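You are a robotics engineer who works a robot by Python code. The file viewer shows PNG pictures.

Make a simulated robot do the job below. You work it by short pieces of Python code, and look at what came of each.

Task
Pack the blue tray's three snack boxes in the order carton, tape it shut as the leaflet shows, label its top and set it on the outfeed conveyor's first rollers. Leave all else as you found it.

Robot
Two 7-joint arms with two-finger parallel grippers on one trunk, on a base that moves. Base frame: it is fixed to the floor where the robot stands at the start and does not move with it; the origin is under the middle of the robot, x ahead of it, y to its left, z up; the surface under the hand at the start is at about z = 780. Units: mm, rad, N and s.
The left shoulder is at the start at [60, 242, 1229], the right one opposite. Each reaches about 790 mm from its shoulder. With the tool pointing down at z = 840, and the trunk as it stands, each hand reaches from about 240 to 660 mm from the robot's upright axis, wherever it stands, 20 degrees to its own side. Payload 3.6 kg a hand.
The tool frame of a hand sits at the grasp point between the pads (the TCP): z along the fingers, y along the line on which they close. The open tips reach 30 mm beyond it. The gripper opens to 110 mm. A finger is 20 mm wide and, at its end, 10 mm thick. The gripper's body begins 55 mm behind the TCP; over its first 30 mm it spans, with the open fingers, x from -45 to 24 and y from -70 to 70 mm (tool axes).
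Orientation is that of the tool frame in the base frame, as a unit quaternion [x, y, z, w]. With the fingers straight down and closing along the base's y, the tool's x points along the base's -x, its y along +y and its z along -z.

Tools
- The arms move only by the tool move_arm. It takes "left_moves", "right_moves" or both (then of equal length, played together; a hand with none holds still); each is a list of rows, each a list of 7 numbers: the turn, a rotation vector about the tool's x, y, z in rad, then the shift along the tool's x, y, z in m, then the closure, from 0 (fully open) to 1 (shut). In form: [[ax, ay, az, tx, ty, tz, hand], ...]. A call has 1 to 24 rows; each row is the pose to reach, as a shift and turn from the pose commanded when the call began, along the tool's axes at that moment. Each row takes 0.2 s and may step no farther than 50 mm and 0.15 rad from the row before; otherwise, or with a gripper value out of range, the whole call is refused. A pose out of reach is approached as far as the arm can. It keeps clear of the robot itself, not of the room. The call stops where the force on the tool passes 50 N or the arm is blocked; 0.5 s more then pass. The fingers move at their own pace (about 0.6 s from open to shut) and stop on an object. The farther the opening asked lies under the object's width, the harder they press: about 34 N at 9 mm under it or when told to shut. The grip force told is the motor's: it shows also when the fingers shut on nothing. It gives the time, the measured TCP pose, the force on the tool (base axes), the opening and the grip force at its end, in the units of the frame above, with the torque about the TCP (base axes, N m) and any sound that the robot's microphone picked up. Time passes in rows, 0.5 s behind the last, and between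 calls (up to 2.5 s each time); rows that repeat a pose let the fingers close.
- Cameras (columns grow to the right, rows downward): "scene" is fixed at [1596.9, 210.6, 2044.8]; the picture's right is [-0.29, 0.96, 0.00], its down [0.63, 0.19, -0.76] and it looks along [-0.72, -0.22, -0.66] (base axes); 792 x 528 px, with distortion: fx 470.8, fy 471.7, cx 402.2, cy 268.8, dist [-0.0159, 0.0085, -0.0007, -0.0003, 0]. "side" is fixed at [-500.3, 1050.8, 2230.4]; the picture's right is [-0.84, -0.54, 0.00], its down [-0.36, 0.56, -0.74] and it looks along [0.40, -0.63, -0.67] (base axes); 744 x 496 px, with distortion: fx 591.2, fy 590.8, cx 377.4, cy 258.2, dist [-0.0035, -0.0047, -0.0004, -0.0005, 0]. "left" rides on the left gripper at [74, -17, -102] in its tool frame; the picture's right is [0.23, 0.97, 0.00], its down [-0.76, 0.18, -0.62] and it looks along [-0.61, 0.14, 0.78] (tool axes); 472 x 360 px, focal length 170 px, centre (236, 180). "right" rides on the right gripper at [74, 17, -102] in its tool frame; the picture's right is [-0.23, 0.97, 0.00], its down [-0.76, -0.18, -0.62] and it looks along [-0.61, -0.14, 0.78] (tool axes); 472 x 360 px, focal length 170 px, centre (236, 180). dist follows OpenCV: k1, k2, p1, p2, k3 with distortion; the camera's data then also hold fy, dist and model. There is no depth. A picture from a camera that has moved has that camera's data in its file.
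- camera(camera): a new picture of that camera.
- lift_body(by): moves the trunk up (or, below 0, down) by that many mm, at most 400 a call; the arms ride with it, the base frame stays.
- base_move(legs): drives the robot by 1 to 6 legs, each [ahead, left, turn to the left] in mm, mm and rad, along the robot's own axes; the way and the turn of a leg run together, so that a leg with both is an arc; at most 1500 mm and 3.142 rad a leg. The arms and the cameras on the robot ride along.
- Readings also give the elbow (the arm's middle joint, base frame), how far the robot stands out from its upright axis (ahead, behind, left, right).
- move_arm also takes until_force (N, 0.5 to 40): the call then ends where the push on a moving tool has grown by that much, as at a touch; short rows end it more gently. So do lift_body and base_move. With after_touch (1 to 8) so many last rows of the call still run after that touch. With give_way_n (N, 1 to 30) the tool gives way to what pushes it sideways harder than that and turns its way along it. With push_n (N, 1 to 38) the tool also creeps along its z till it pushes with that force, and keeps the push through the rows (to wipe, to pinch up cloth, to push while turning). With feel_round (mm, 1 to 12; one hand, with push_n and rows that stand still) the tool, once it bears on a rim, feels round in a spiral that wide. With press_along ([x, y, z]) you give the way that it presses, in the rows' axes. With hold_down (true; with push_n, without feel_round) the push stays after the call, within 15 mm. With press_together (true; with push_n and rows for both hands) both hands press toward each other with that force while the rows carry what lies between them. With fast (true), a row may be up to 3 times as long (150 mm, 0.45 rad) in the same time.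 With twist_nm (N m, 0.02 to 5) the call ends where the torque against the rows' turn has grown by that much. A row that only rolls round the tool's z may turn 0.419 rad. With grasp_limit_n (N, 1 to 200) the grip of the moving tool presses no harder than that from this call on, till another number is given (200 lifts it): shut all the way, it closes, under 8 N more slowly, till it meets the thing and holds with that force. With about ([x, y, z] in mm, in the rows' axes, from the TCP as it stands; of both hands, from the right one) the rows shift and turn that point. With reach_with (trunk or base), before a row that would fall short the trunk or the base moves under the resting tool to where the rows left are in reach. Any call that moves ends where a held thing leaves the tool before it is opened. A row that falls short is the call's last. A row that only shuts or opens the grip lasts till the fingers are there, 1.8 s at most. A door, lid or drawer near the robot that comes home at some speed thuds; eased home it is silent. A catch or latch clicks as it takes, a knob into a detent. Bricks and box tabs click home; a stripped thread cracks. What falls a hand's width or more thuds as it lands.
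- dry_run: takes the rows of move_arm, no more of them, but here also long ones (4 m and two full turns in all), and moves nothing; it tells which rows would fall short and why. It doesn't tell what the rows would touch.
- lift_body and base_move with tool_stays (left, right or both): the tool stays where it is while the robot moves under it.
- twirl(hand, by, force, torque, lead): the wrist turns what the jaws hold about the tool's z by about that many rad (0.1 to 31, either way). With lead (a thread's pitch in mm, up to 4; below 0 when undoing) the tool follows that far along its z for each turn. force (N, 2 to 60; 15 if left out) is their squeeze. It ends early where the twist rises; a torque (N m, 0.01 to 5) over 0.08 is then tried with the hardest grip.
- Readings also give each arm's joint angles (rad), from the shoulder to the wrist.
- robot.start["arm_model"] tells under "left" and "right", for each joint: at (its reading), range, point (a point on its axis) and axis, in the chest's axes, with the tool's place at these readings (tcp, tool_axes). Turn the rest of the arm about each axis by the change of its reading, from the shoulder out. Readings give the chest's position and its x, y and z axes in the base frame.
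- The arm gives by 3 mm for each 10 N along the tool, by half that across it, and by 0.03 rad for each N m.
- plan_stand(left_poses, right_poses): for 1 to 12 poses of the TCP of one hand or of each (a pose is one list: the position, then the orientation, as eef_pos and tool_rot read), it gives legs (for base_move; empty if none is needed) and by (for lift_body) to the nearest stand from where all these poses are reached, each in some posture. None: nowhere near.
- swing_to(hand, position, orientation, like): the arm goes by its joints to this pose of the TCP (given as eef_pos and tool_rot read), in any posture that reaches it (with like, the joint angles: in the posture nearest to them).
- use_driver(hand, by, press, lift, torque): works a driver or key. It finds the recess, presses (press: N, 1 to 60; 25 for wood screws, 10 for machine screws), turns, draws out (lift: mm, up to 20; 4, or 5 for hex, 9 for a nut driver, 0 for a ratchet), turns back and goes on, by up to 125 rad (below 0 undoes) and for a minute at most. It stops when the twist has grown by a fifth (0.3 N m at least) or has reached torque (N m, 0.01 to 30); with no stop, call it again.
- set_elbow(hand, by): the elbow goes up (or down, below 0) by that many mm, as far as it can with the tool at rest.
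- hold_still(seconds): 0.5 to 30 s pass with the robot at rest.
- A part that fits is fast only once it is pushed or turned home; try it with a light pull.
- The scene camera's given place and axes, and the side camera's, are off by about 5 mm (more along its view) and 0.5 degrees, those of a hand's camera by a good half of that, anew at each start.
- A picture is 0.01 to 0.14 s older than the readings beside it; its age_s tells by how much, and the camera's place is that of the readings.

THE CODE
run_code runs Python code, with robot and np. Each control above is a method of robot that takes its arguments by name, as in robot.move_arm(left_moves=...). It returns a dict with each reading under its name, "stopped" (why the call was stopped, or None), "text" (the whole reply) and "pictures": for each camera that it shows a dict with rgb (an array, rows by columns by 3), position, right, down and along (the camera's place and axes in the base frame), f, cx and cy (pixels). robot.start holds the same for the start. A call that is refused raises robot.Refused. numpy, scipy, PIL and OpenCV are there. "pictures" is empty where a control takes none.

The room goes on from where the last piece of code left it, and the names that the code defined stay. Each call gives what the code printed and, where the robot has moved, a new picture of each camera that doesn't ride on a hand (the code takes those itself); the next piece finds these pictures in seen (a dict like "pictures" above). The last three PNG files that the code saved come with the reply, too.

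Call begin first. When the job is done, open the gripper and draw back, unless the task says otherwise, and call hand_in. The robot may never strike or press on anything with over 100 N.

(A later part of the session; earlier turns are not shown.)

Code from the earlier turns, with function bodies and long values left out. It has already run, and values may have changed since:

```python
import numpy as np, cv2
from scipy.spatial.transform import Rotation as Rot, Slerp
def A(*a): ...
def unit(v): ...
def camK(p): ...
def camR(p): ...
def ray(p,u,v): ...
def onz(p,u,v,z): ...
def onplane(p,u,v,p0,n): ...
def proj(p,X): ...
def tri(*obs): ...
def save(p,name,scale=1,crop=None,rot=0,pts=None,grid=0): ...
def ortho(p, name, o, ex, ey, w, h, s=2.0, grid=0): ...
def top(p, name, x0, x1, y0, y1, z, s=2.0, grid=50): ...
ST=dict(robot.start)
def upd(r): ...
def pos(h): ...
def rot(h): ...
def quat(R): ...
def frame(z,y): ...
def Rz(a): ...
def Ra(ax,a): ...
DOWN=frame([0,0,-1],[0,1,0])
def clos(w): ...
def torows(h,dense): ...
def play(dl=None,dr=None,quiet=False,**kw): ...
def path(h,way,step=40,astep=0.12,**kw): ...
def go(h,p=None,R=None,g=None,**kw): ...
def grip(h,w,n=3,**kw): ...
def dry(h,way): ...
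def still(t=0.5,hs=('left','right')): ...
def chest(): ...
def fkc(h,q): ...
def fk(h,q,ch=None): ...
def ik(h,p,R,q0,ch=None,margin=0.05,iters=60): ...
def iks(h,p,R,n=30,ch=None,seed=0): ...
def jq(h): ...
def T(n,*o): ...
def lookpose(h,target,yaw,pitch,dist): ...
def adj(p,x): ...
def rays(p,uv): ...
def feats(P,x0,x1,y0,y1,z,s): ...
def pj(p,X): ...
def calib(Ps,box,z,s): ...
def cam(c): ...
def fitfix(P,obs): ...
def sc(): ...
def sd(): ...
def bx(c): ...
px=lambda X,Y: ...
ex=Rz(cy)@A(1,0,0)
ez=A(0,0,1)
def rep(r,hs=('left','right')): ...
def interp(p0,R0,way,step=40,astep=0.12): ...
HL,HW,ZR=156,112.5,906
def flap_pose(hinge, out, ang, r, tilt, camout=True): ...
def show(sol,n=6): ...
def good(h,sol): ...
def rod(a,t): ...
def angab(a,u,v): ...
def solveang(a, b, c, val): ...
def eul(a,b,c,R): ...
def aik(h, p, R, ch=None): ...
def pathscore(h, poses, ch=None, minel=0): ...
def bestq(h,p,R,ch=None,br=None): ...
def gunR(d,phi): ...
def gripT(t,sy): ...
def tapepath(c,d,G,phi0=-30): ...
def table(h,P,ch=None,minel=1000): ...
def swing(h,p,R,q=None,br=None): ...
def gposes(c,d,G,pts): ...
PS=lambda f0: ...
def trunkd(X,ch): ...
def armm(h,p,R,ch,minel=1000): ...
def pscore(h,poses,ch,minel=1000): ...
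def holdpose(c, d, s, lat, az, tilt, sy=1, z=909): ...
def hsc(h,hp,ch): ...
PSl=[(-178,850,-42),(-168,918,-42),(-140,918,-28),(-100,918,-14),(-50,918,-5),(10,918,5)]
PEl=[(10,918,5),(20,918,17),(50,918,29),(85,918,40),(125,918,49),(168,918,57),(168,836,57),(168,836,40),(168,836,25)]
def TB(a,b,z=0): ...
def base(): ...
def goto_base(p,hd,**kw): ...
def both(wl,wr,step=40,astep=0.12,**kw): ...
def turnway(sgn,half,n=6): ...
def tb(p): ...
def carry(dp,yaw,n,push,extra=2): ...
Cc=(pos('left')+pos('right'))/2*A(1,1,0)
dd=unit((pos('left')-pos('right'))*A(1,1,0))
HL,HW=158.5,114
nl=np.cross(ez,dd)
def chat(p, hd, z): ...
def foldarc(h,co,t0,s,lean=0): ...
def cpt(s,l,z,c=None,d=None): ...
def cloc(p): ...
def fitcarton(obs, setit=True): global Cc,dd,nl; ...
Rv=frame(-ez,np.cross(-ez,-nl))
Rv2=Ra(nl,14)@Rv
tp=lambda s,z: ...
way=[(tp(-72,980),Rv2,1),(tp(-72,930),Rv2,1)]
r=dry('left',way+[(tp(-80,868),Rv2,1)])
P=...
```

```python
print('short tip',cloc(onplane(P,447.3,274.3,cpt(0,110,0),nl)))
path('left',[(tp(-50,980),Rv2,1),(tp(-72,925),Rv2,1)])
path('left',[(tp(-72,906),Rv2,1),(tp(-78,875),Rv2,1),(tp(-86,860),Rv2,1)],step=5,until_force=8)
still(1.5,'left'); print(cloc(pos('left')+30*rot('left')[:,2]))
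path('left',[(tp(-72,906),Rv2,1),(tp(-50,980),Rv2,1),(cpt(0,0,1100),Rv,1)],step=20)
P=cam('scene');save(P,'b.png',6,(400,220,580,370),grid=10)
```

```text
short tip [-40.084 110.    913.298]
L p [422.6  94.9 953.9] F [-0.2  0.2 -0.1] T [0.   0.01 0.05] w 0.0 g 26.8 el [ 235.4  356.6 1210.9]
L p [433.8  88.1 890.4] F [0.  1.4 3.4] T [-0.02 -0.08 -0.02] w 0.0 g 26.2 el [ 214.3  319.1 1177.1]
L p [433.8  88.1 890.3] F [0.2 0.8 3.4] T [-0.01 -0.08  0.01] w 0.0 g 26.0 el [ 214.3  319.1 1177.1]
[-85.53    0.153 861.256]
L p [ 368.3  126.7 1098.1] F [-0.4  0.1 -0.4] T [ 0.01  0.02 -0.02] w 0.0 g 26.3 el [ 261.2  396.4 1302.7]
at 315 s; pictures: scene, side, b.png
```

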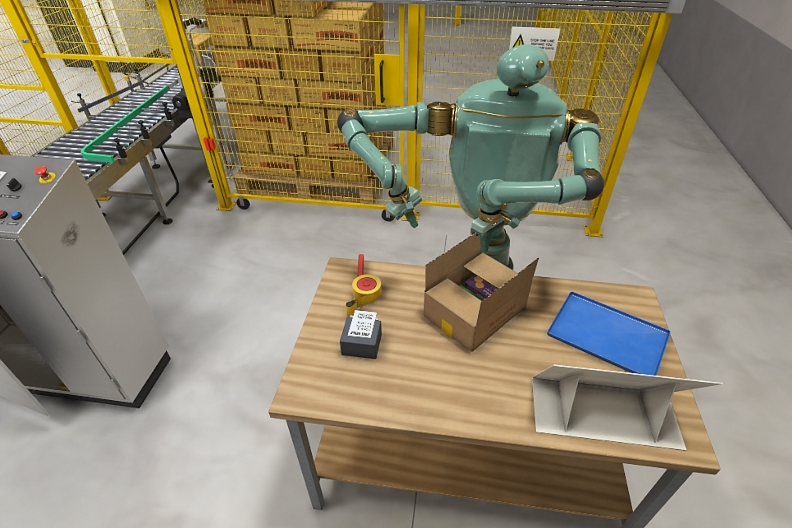

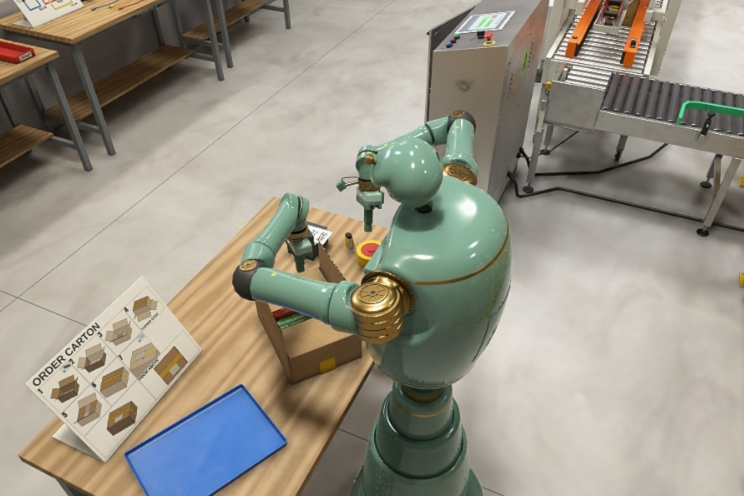

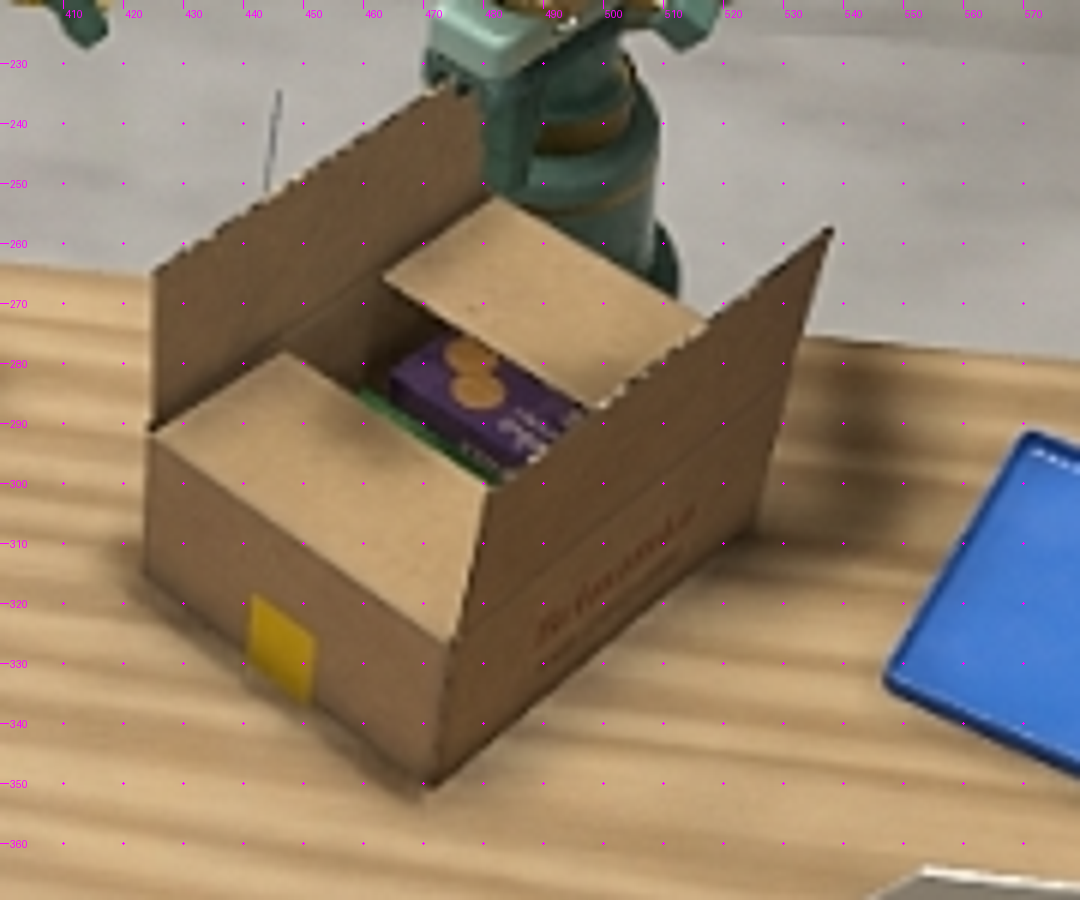

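```python
def lf(h,a,r,t,s,lean=0,co=None):
    out=-nl if h=='left' else nl; hg=Cc+out*HW+dd*s+ez*ZR
    p,R=flap_pose(hg,out,a,r,t,(h=='left') if co is None else co); tip=p+30*R[:,2]; R=Ra(nl,lean)@R; return (tip-30*R[:,2],R,1)
wl=[(lf('left',60,90,20,25)[0]+ez*90,lf('left',60,90,20,25)[1],1),lf('left',60,90,20,25)]
wr=[(lf('right',60,90,14,-25,-20)[0]+ez*90,lf('right',60,90,14,-25,-20)[1],1),lf('right',60,90,14,-25,-20)]
al=[lf('left',a,86,20,25) for a in(80,100,120)]; ar=[lf('right',a,86,14,-25,-20) for a in(80,100,120)]
r1=dry('left',wl+al); r2=dry('right',wr+ar)
if 'every row' in r1['text'] and 'every row' in r2['text']:
    both(wl,wr)
    both(al,ar,step=10,until_force=8)
    save(cam('scene'),'b.png',6,(400,220,580,370),grid=10)
```

```text
dry: every row is in reach
dry: every row is in reach
L p [ 429.3  285.3 1012. ] F [-0.4 -0.5 -0.4] T [ 0.   -0.06  0.  ] w 0.0 g 26.2 el [ 220.5  492.8 1243. ]
R p [ 312.3  -32.  1013.1] F [ 0.  -0.8 -0.2] T [-0.03 -0.01 -0.01] w 0.0 g 26.4 el [ 242.7 -346.5 1318.3]
L p [ 384.5  210.6 1010.5] F [2.9 4.3 0.9] T [ 0.08 -0.05  0.  ] w 0.0 g 26.8 el [ 222.3  479.9 1231.8]
R p [ 356.7   39.5 1006.2] F [-2.7 -3.8 -0.7] T [-0.11  0.08  0.05] w 0.0 g 26.8 el [ 295.9 -271.2 1309.5]
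at 324 s; pictures: scene, side, b.png
```

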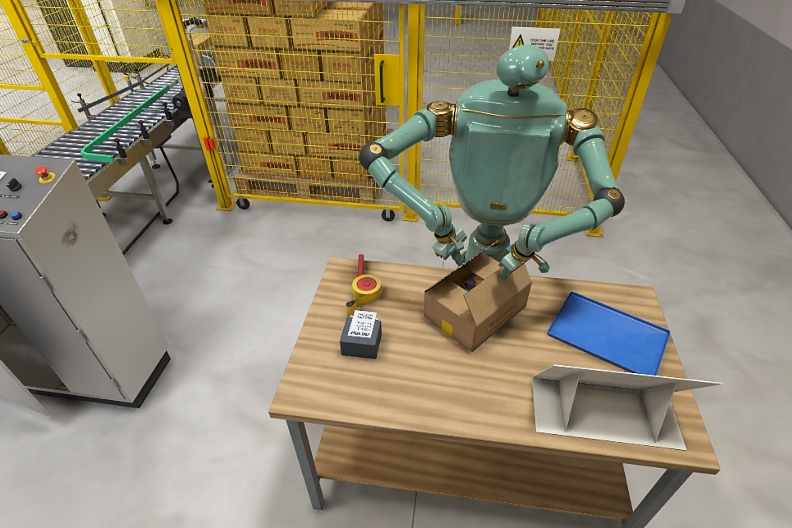

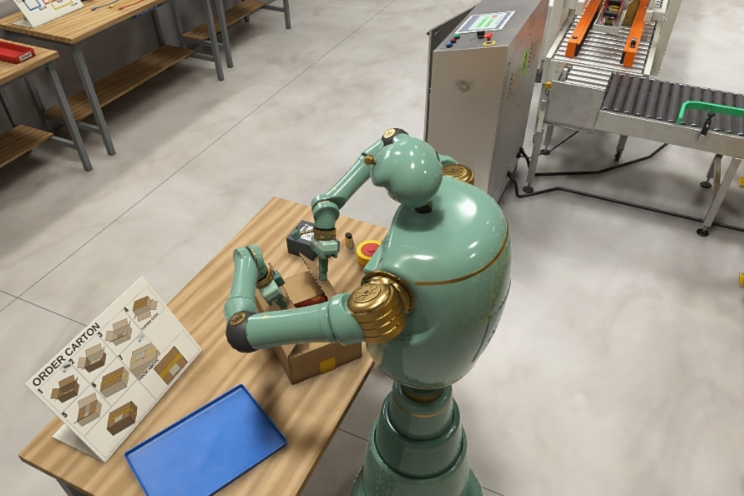

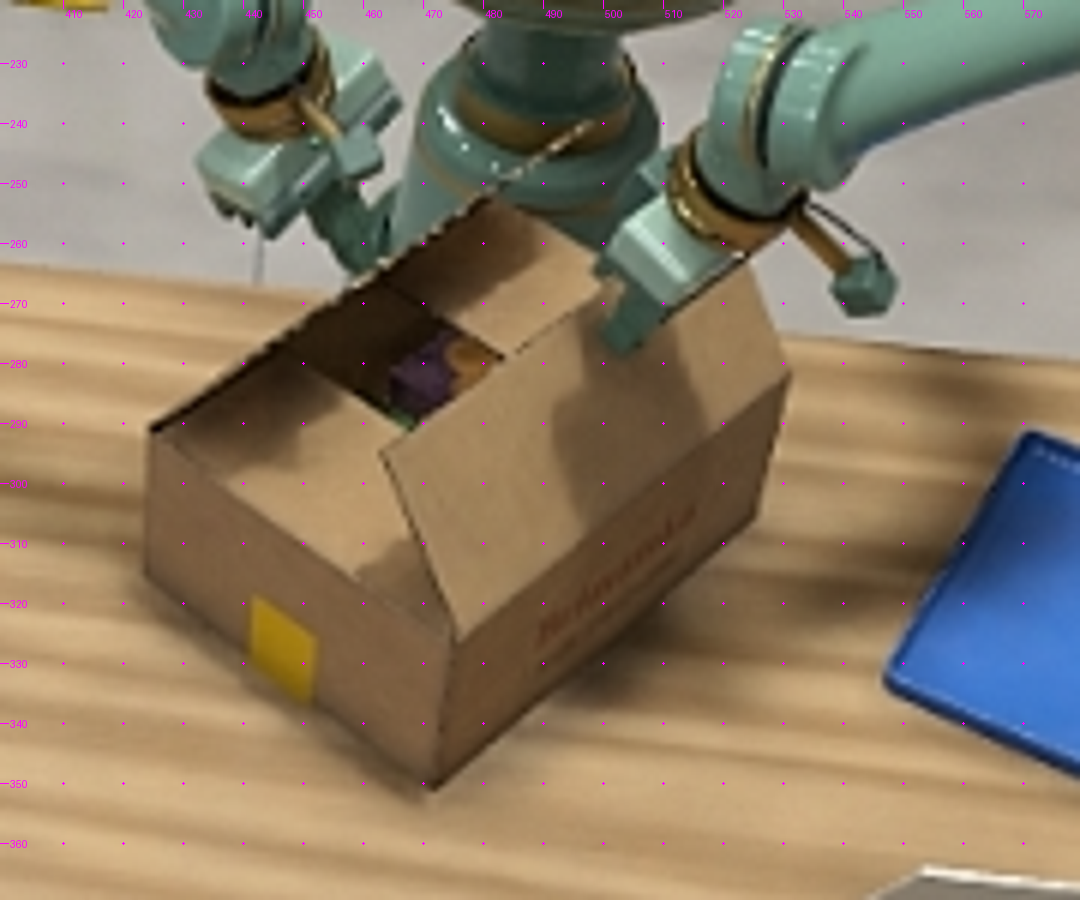

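```python
al=[lf('left',a,r,20,25) for a,r in((140,82),(160,78),(172,76))]; ar=[lf('right',a,r,14,-25,-20) for a,r in((140,82),(160,78),(172,76))]
r=both(al,ar,step=10,until_force=12)
r=both([(pos('left')-ez*15,None,None)],[(pos('right')-ez*15,None,None)],step=2,until_force=8)
row=[0,0,0,0,0,0,1]
r=upd(robot.move_arm(left_moves=[row]*10,right_moves=[row]*10,push_n=12,press_along=[float(x) for x in rot('right').T@-ez]) if False else robot.hold_still(seconds=1)); rep(r)
for h in('left','right'): print(h,cloc(pos(h)+30*rot(h)[:,2]))
save(cam('scene'),'b.png',6,(400,220,580,370),grid=10)
```

```text
L p [369.1 180.9 945.7] F [-1.6 -1.6  5.9] T [-0.03  0.02  0.03] w 0.0 g 26.8 el [ 217.3  451.2 1190.5]
R p [374.   73.1 947.1] F [ 1.  -0.5  5.3] T [ 0.04 -0.01  0.  ] w 0.0 g 25.8 el [ 306.2 -231.4 1268.3]
L p [369.8 181.2 941.7] F [-0.2 -0.1  4.1] T [-0.06  0.03 -0.02] w 0.0 g 26.7 el [ 214.6  444.8 1191.6]
R p [374.8  72.4 942.3] F [-0.2  1.4  3.8] T [0.05 0.03 0.01] w 0.0 g 26.9 el [ 306.2 -228.5 1263.2]
  > stopped in row 6 (left hand): the force on the tool changed by as much as was asked; the commanded pose now lies on the row's line, as far along as the tool got
L p [369.8 181.2 941.7] F [ 0.3 -1.4  4.7] T [-0.02  0.07 -0.03] w 0.0 g 26.1 el [ 214.6  444.8 1191.6]
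R p [374.7  72.2 942.4] F [2.6 1.1 3.5] T [ 0.07 -0.08 -0.01] w 0.0 g 26.6 el [ 307.5 -227.8 1263.8]
left [ 24.077 -37.621 913.602]
right [-25.148  35.916 915.105]
at 332 s; pictures: scene, side, b.png
```

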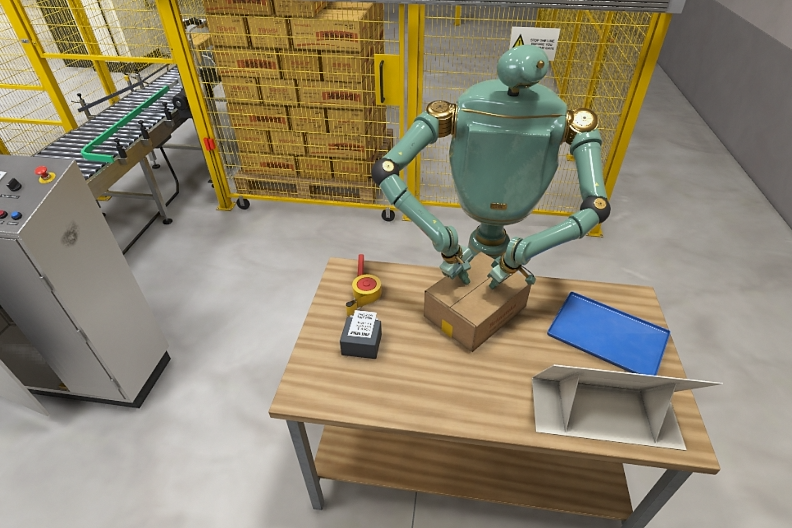

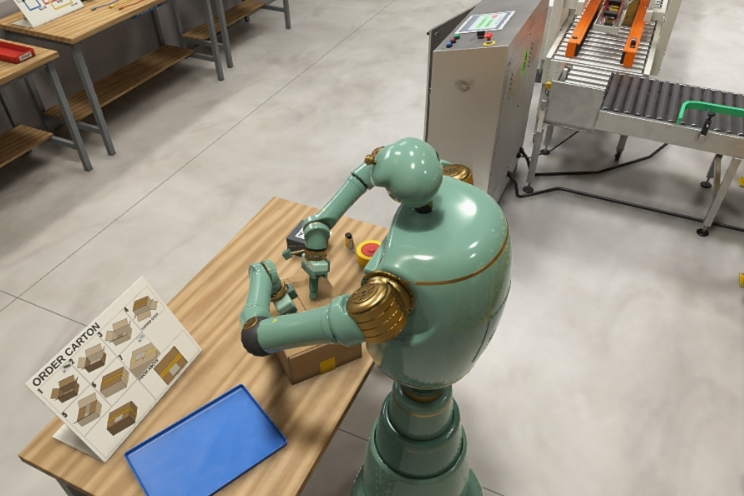

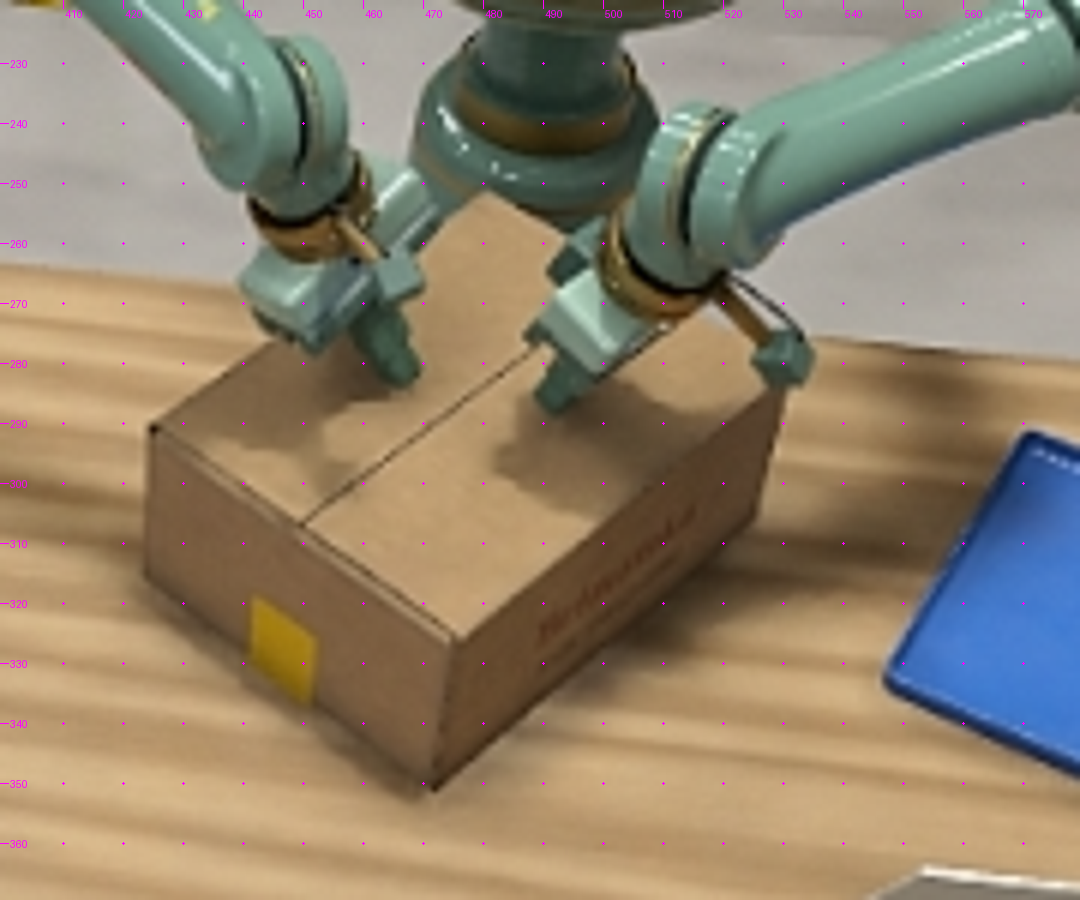

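```python
still(3,())
al=[lf('left',a,r,20,25) for a,r in((160,78),(140,90),(120,120),(100,170))]; ar=[lf('right',a,r,14,-25,-20) for a,r in((160,78),(140,90),(120,120),(100,170))]
r=both(al,ar,step=20)
P=cam('scene'); save(P,'b.png',6,(400,220,580,370),grid=10)
PL=cam('left'); save(PL,'a.png',2.5,grid=20)
```

```text
L p [ 393.8  222.2 1100.3] F [ 0.2 -1.  -0.2] T [-0.01 -0.03  0.02] w 0.0 g 27.0 el [ 232.2  490.4 1278.5]
R p [ 349.3   30.3 1099.4] F [ 0.2  0.7 -0.3] T [-0.03 -0.01  0.  ] w 0.0 g 25.8 el [ 281.1 -298.  1350.6]
at 341 s; pictures: scene, side, b.png, a.png
```

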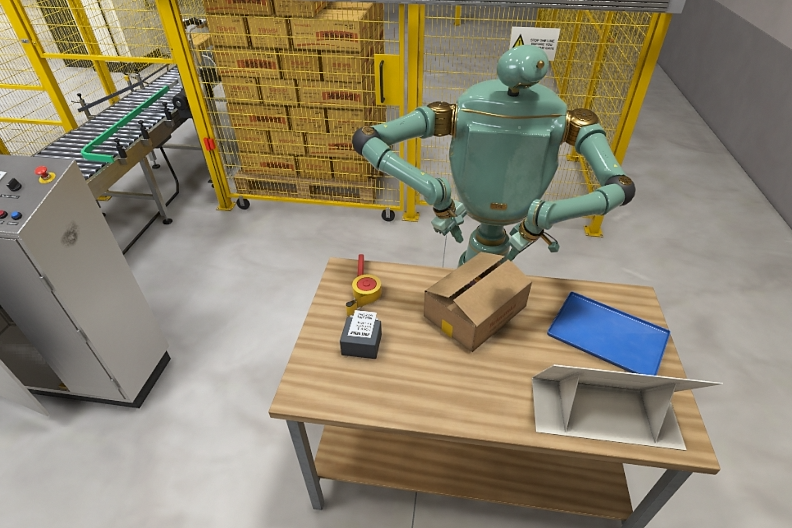

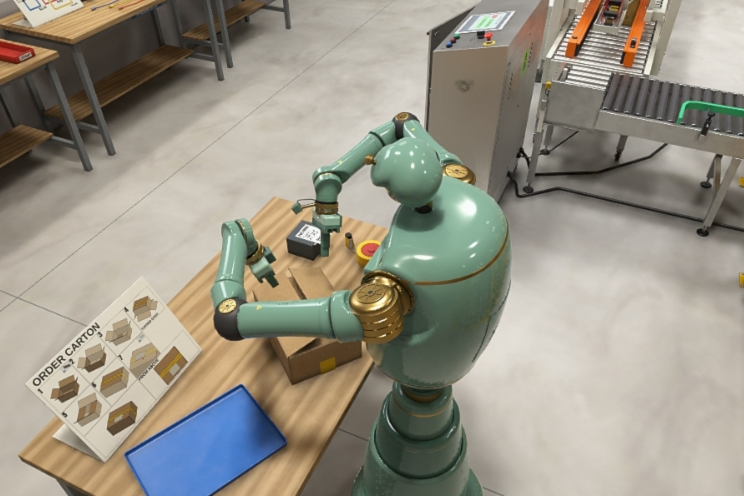

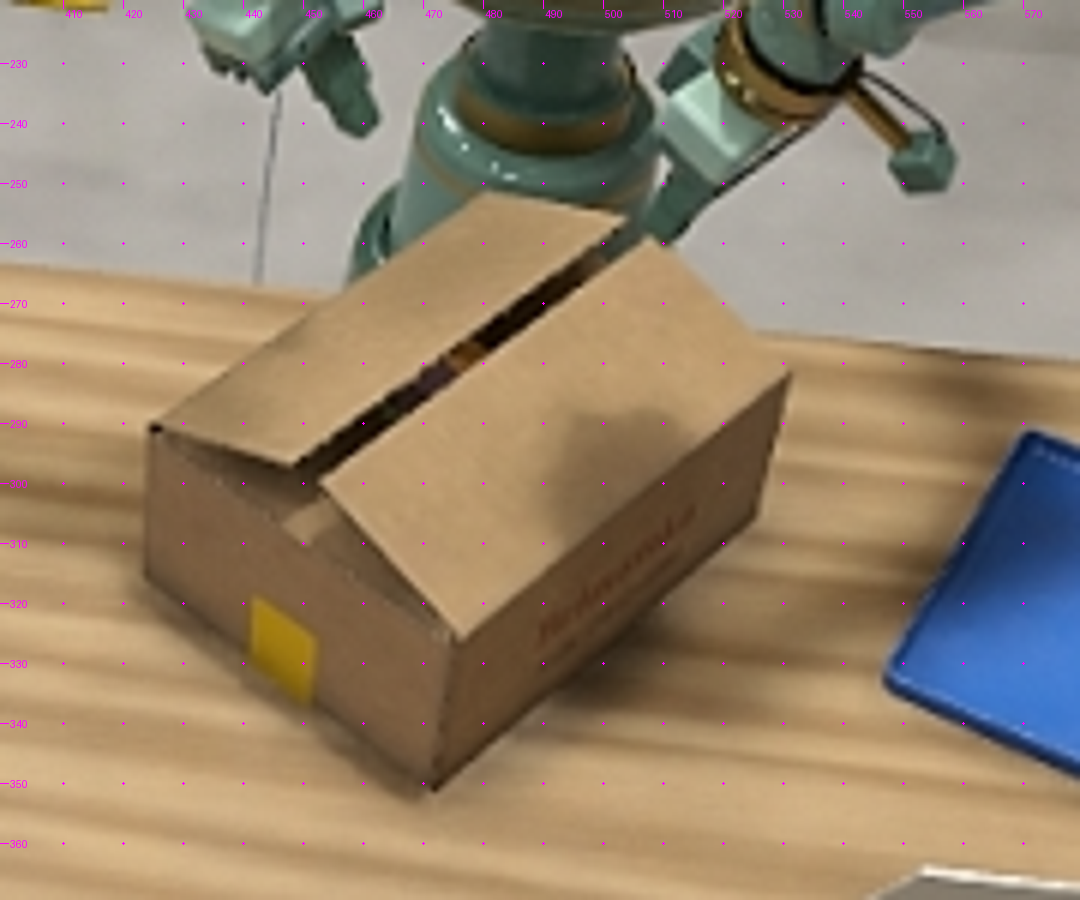

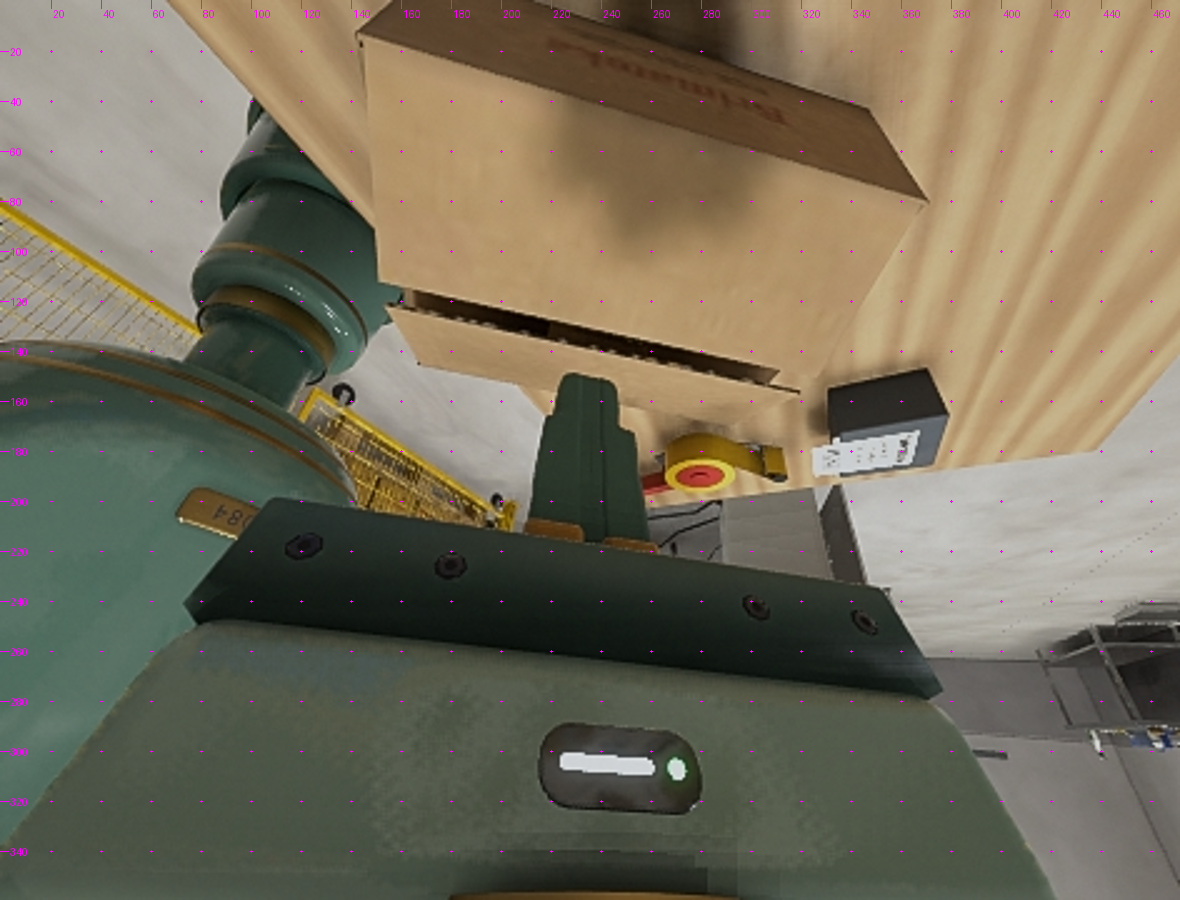

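```python
r=upd(robot.lift_body(by=60)); print(ST['chest position'],ST['chest axes'][0])
both([(pos('left')+A(-60,150,0),None,None)],[(A(330,-130,1120),Rz(-70)@DOWN,0)])
SP=Cc-Rz(29.7)@A(455,70,0); print(tb(SP))
goto_base(SP,29.7)
Rq=Rz(-72)@DOWN
r=dry('right',[(A(320,-300,1000),Rq,0),(A(300,-300,900),Rq,0),(A(320,-410,890),Rq,0)])
```

```text
[-36.6, 117.1, 1405.4] [0.9887, 0.1478, -0.0231]
L p [ 333.6  373.2 1159.5] F [-0.1 -0.1 -1.3] T [ 0.    0.02 -0.03] w 0.0 g 26.7 el [ 134.2  606.9 1367.9]
R p [ 331.1 -131.  1120.2] F [-0.1 -0.1  0.7] T [-0.05  0.   -0.02] w 109.9 g 0.2 el [ 200.4 -373.7 1395.6]
[-389.05  -268.249    0.   ]
L p [ 264.9  215.6 1161.5] F [-0.6  0.3 -0.6] T [ 0.   -0.02 -0.02] w 0.0 g 26.6 el [  -2.5  365.8 1366.9]
R p [ 444.5 -254.3 1121. ] F [ 0.2 -0.3 -0.5] T [0.03 0.05 0.  ] w 109.9 g 0.1 el [ 408.2 -529.2 1396.4]
  base [   5.1   -163.5      0.519] aim [   5.873 -158.807] 0.5183627878423158
dry: right hand would fall short: row 2, 3 (row 2: joint 5 at its end (1 is at the shoulder); short by 40.0 mm and 0.0 rad; another posture of the arm reaches the last pose; with reach_with the robot looks for a place from which the rows are in reach)
at 349 s; pictures: scene, side
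```

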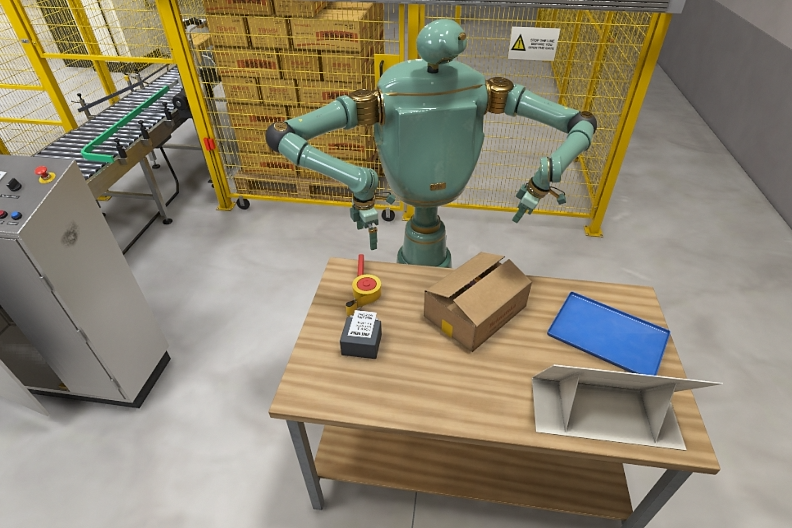

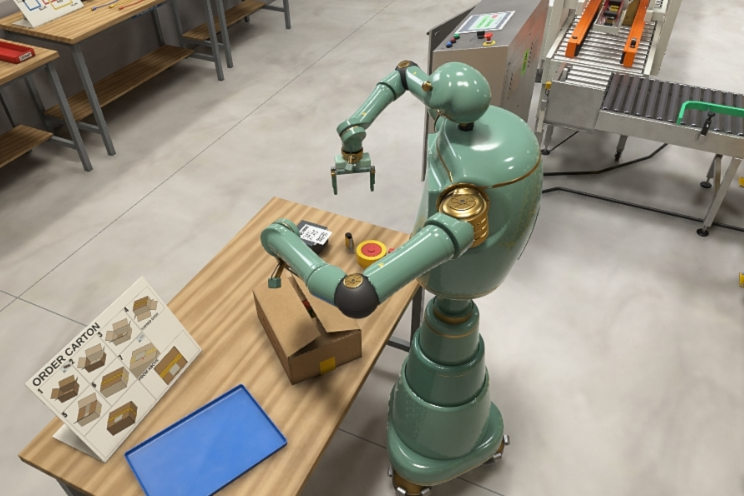

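```python
gu=Rz(17.5)@A(1,0,0); GW=np.column_stack([gu,np.cross(ez,gu),ez]); GO=A(515.8,-309,808)
G=gripT(30,-1)
pk,Rk=GO+GW@G[0],GW@G[1]; print(pk,Rk[:,2])
qk=bestq('right',pk,Rk); print(table('right',[(pk+ez*z,Rk) for z in(0,100,200,300)],None,0))
print('S',table('right',gposes(Cc,dd,G,PSl)),pscore('right',gposes(Cc,dd,G,PSl),chest()))
for p,R in gposes(Cc,dd,G,PSl)[::2]: bestq('right',p,R)
for psi in (155,165,175):
  for z in (1405,1460):
    out=[]
    for cx in (540,570,600,630):
      for cy_ in (-140,-100,-60,-20):
        hd=149.7-psi; ch=chat(Cc-Rz(hd)@A(cx,cy_,0),hd,z)
        s=pscore('right',gposes(Cc,dd,G,PEl),ch)[0]
        hs=hsc('left',holdpose(Cc,dd,85,-85,-60,25),ch)
        out.append((float(round(min(s,hs),2)),float(round(s,2)),cx,cy_))
    print(psi,z,sorted(out,reverse=True)[:5])
```

```text
[ 316.938 -343.391  814.   ] [ 0.477  0.15  -0.866]
  br 0 m0.77 [-0.33  0.84 -0.89  1.74 -0.23 -0.93 -1.22] el [ 205. -574. 1185.] elz (np.float64(1138.0), np.float64(1211.0))
  br 1 m0.49 [ 0.26  0.94 -1.71  1.74  2.37  1.16  1.83] el [ 306. -538. 1202.] elz (np.float64(1154.0), np.float64(1211.0))
 [ 0.8  0.5] [ 0.4  0.4] [-0.0 -0.0] [-0.3 -0.3]
S  [-0.9 -0.9] [ 0.8  0.9] [ 1.1  0.8] [ 0.8  0.2] [ 0.7  0.1] [ 0.7  0.2] [-9. -9.]
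  br 0 m-9.00 [nan nan nan nan nan nan nan] el [0. 0. 0.] elz None
  br 1 m-9.00 [nan nan nan nan nan nan nan] el [0. 0. 0.] elz None
  br 0 m1.09 [ 0.81  0.7  -1.11  1.42  1.56 -0.37  0.14] el [ 405. -419. 1231.] elz (np.float64(1126.0), np.float64(1380.0))
  br 1 m0.76 [ 1.24  0.74 -1.81  1.42  1.09  0.05  0.78] el [ 446. -405. 1310.] elz (np.float64(1126.0), np.float64(1380.0))
  br 0 m0.66 [ 0.45  0.3  -0.8   1.85  0.47 -1.08  0.78] el [ 312. -346. 1135.] elz (np.float64(1103.0), np.float64(1432.0))
  br 1 m0.09 [ 1.76  0.2  -2.47  1.85  2.77  0.99 -0.99] el [ 441. -242. 1432.] elz (np.float64(1405.0), np.float64(1432.0))
155 1405 [(0.2, 0.2, 570, -140), (-0.01, -0.01, 540, -140), (-0.04, -0.04, 570, -100), (-0.21, -0.21, 570, -60), (-0.28, -0.28, 570, -20)]
155 1460 [(-0.29, -0.29, 540, -100), (-0.45, -0.45, 540, -20), (-0.45, -0.45, 540, -60), (-9.0, 0.67, 630, -140), (-9.0, 0.48, 630, -100)]
165 1405 [(0.44, 0.44, 600, -60), (0.39, 0.39, 600, -100), (0.34, 0.51, 630, -20), (0.32, 0.32, 570, -100), (0.24, 0.24, 600, -20)]
165 1460 [(0.18, 0.18, 570, -60), (-0.04, -0.04, 570, -20), (-0.11, -0.11, 540, -60), (-0.29, -0.29, 540, -20), (-9.0, 0.23, 600, -20)]
175 1405 [(0.39, 0.39, 600, -140), (0.37, 0.37, 600, -100), (0.34, 0.34, 570, -140), (0.3, 0.3, 540, -140), (0.26, 0.26, 570, -100)]
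175 1460 [(0.32, 0.34, 570, -140), (0.32, 0.32, 570, -100), (0.31, 0.31, 540, -140), (0.27, 0.27, 540, -100), (0.05, 0.05, 570, -60)]
at 349 s; pictures: none, as the robot has not moved
```

```python
_armm=armm
def armm(h,p,R,ch,minel=1000):
    q,m,el,W=_armm(h,p,R,ch,minel)
    if m.max()>-5: m=np.minimum(m,np.nan_to_num(np.abs(q[...,5])-0.1,nan=-9)); m=np.minimum(m,np.nan_to_num(q[...,3]-0.45,nan=-9))
    return q,m,el,W
PSl=[(-185,848,-42),(-170,880,-42),(-170,922,-42),(-150,922,-33),(-125,922,-23),(-95,922,-13),(-50,922,-5),(10,922,5)]
for psi in (100,110,120,130):
  for z in (1280,1340,1405):
    out=[]
    for cx in (400,440,480,520):
      for cy_ in (0,50,100,150):
        hd=149.7-psi; sp=Cc-Rz(hd)@A(cx,cy_,0)
        if tb(sp)[0]>-365: continue
        ch=chat(sp,hd,z)
        s=pscore('right',gposes(Cc,dd,G,PSl),ch)[0]
        if s<0: continue
        hs=hsc('left',holdpose(Cc,dd,70,0,0,35),ch)
        out.append((float(round(min(s,hs),2)),float(round(s,2)),cx,cy_))
    print(psi,z,sorted(out,reverse=True)[:5])
```

```text
100 1280 [(0.4, 0.4, 520, 0)]
100 1340 [(0.52, 0.52, 520, 0)]
100 1405 [(0.49, 0.49, 520, 0)]
110 1280 [(0.53, 0.53, 520, 50), (0.49, 0.49, 520, 100), (0.47, 0.47, 520, 0), (0.38, 0.38, 480, 50), (0.31, 0.31, 480, 0)]
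110 1340 [(0.5, 0.5, 480, 50), (0.48, 0.48, 520, 100), (0.46, 0.46, 520, 50), (0.43, 0.43, 480, 0), (0.3, 0.3, 520, 0)]
110 1405 [(0.44, 0.44, 440, 0), (0.34, 0.34, 480, 50), (0.15, 0.15, 480, 0), (0.03, 0.03, 520, 100)]
120 1280 [(0.54, 0.54, 480, 100), (0.44, 0.44, 480, 50), (0.41, 0.41, 480, 150), (0.36, 0.36, 520, 150), (0.33, 0.33, 480, 0)]
120 1340 [(0.43, 0.43, 440, 50), (0.32, 0.32, 440, 0), (0.31, 0.31, 480, 150), (0.24, 0.24, 480, 100), (0.08, 0.08, 480, 50)]
120 1405 []
130 1280 [(0.34, 0.42, 440, 150), (0.32, 0.38, 440, 100), (0.27, 0.27, 440, 50), (0.19, 0.19, 400, 50), (0.08, 0.08, 400, 0)]
130 1340 [(0.21, 0.21, 400, 50)]
130 1405 []
at 349 s; pictures: none, as the robot has not moved
```

```python
both([(pos('left')+A(-60,100,60),None,None)],[(pos('right')+A(-30,-50,40),None,None)])
r=upd(robot.lift_body(by=-125)); print(ST['chest position'],ST['chest axes'][0])
SP=Cc-Rz(29.7)@A(480,100,0); goto_base(SP,29.7)
print(table('right',[(pk+ez*z,Rk) for z in(0,50,100,150,200)],None,0))
print('S',pscore('right',gposes(Cc,dd,G,PSl),chest()))
Rv0=GW@gripT(0,-1)[1]
bestq('right',pk+A(0,0,170),Rv0)
```

```text
L p [ 202.8  316.8 1219.6] F [ 0.3 -0.6 -0.5] T [0.03 0.04 0.03] w 0.0 g 26.5 el [ -77.9  378.7 1403.7]
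R p [ 414.3 -300.6 1161.4] F [0.  0.2 0. ] T [0.02 0.   0.05] w 109.9 g 0.0 el [ 361.6 -581.4 1403.5]
[29.7, -144.3, 1281.9] [0.8666, 0.4931, -0.0757]
L p [ 196.7  284.3 1094.4] F [-0.5  0.  -0.5] T [-0.03 -0.02  0.  ] w 0.0 g 26.5 el [ -81.7  356.6 1253.4]
R p [ 407.5 -334.3 1034.4] F [-0.3 -0.4 -0.3] T [ 0.03 -0.02  0.  ] w 109.9 g 0.1 el [ 360.  -618.6 1258. ]
  base [  -4.4   -190.3      0.517] aim [  -0.979 -197.253] 0.5183627878423158
 [ 0.3  0.3] [ 0.1  0.1] [-0.1 -0.1] [-0.3 -0.3] [-0.4 -0.4]
S [ 0.524 -9.   ]
  br 0 m-0.18 [-0.29  0.74  0.04  2.69  2.13 -2.88 -0.87] el [ 216. -587. 1055.] elz None
  br 1 m-0.18 [-0.29  0.74  0.04  2.69  2.65  2.88 -0.36] el [ 216. -587. 1055.] elz None
at 356 s; pictures: scene, side
```

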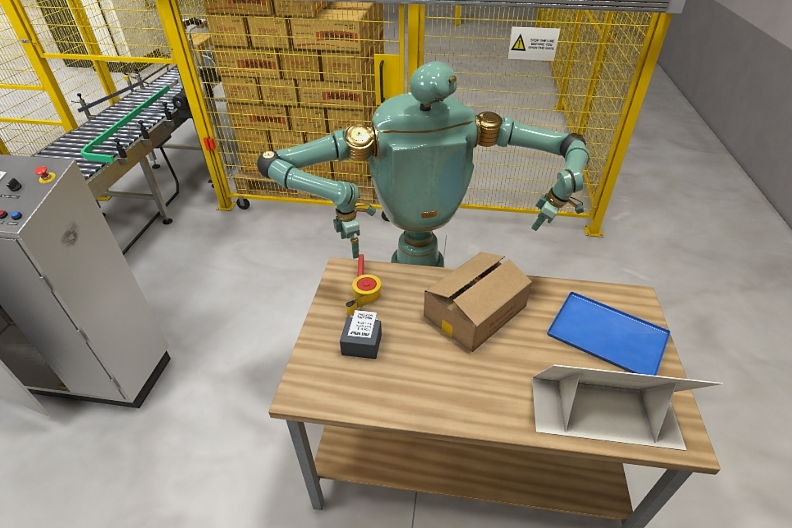

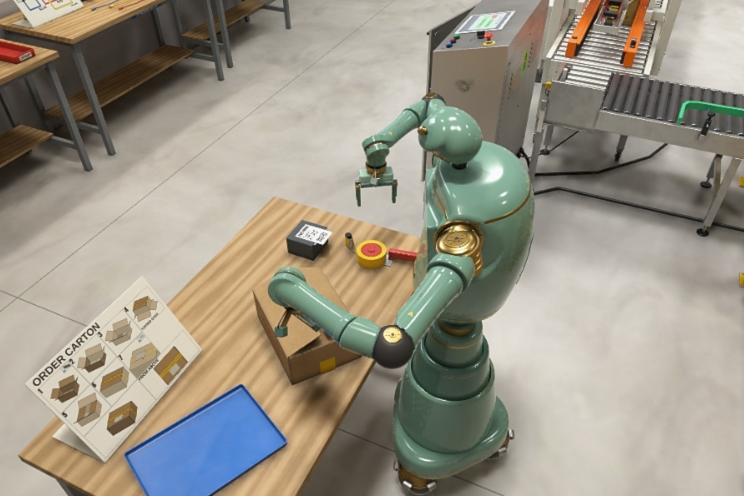

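```python
goto_base(SP-ex*170,22)
print(table('right',[(pk+ez*z,Rk) for z in(0,50,100,150,200)],None,0))
pp=pk+A(20,0,200)
q=bestq('right',pp,Rk,br=0); bestq('right',pk,Rk)
```

```text
L p [  93.2  221.5 1094.8] F [ 0.  -0.1  0.2] T [-0.03 -0.04  0.  ] w 0.0 g 26.3 el [-169.9  329.1 1254.6]
R p [ 220.8 -420.9 1036. ] F [0.4 0.2 0.1] T [ 0.   -0.04  0.02] w 109.9 g 0.0 el [ 139.  -694.2 1257.2]
  base [-164.6   -221.4      0.387] aim [-169.112 -222.38 ] 0.3839724354387525
 [ 0.6  0.1] [ 0.5  0.2] [ 0.3  0.3] [ 0.2  0.2] [ 0.1  0.1]
  br 0 m0.22 [ 0.26 -0.13  0.27  2.29  0.91 -2.49 -2.41] el [  36. -368.  979.] elz (np.float64(976.0), np.float64(1421.0))
  br 1 m0.22 [ 0.26 -0.13  0.27  2.29  2.09  2.49 -1.23] el [  36. -368.  979.] elz (np.float64(976.0), np.float64(1421.0))
  br 0 m0.63 [-0.09  0.4  -0.19  1.89  0.53 -1.35 -2.35] el [  -4. -546.  989.] elz (np.float64(967.0), np.float64(1215.0))
  br 1 m0.13 [-0.06 -0.2   0.31  1.89  2.73  1.41 -0.7 ] el [ -63. -385.  971.] elz (np.float64(967.0), np.float64(971.0))
at 360 s; pictures: scene, side
```

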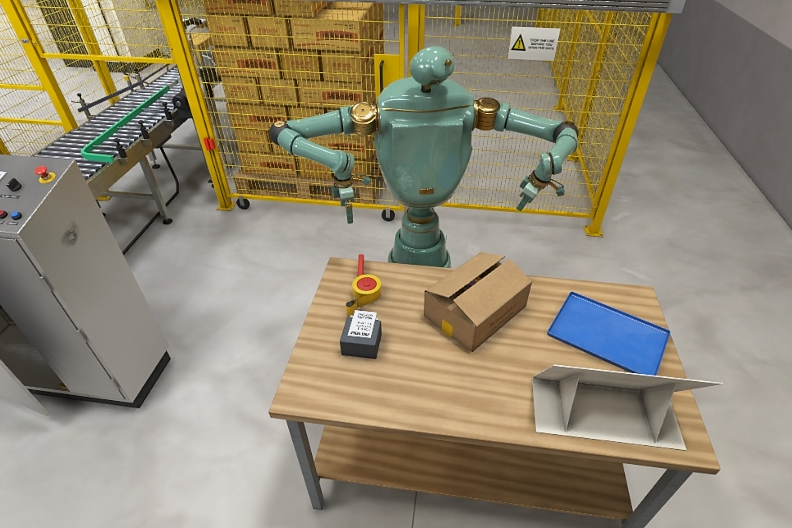

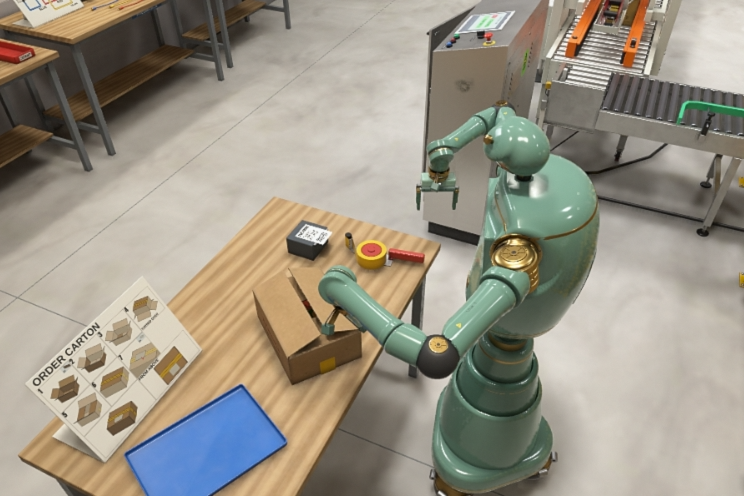

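```python
def pickq(h,p,R,br,elz=None):
    q,m,el,W=aik(h,p,R); m=m[br].copy(); ok=m>min(0.15,m.max()-0.01)
    i=np.argmax(m) if elz is None else np.argmin(np.where(ok,np.abs(el[:,2]-elz),1e9)); print('  pick',q[br,i].round(2),m[i].round(2),el[i].round()); return q[br,i]
pp=pk+A(60,20,190)
swing('right',pp,Rk,q=pickq('right',pp,Rk,0,1230))
H1=cam('right')
go('right',pk+A(-20,50,110),Rk); H2=cam('right')
go('right',pk+A(0,-40,100),Rk); H3=cam('right')
print(jq('right'))
save(H2,'a.png',3,(60,0,420,260),grid=20); save(H3,'b.png',3,(60,0,420,260),grid=20); save(H1,'c.png',3,(60,0,420,260),grid=20)
```

```text
pick [ 1.38  1.14 -1.64  2.12  1.18 -1.37 -1.5 ] 0.39 [ 212. -623. 1235.]
R p [ 377.4 -323.2 1003.7] F [ 0.9 -0.5 -0.6] T [ 0.   -0.02 -0.05] w 109.9 g 0.0 el [ 212.1 -622.9 1235.3]
  q [ 1.372  1.14  -1.639  2.128  1.18  -1.368 -1.494]
R p [ 296.3 -293.7  923.7] F [-0.4 -0.9  0. ] T [-0.02  0.03  0.03] w 109.9 g 0.2 el [ 220.4 -594.9 1186.1]
R p [ 317.2 -385.1  914.8] F [0.5 1.  0.3] T [ 0.03 -0.02 -0.01] w 109.9 g 0.1 el [ 170.5 -662.1 1218.2]
[ 1.119  1.286 -1.747  2.196  0.749 -1.138 -1.417]
at 368 s; pictures: scene, side, a.png, b.png, c.png
```

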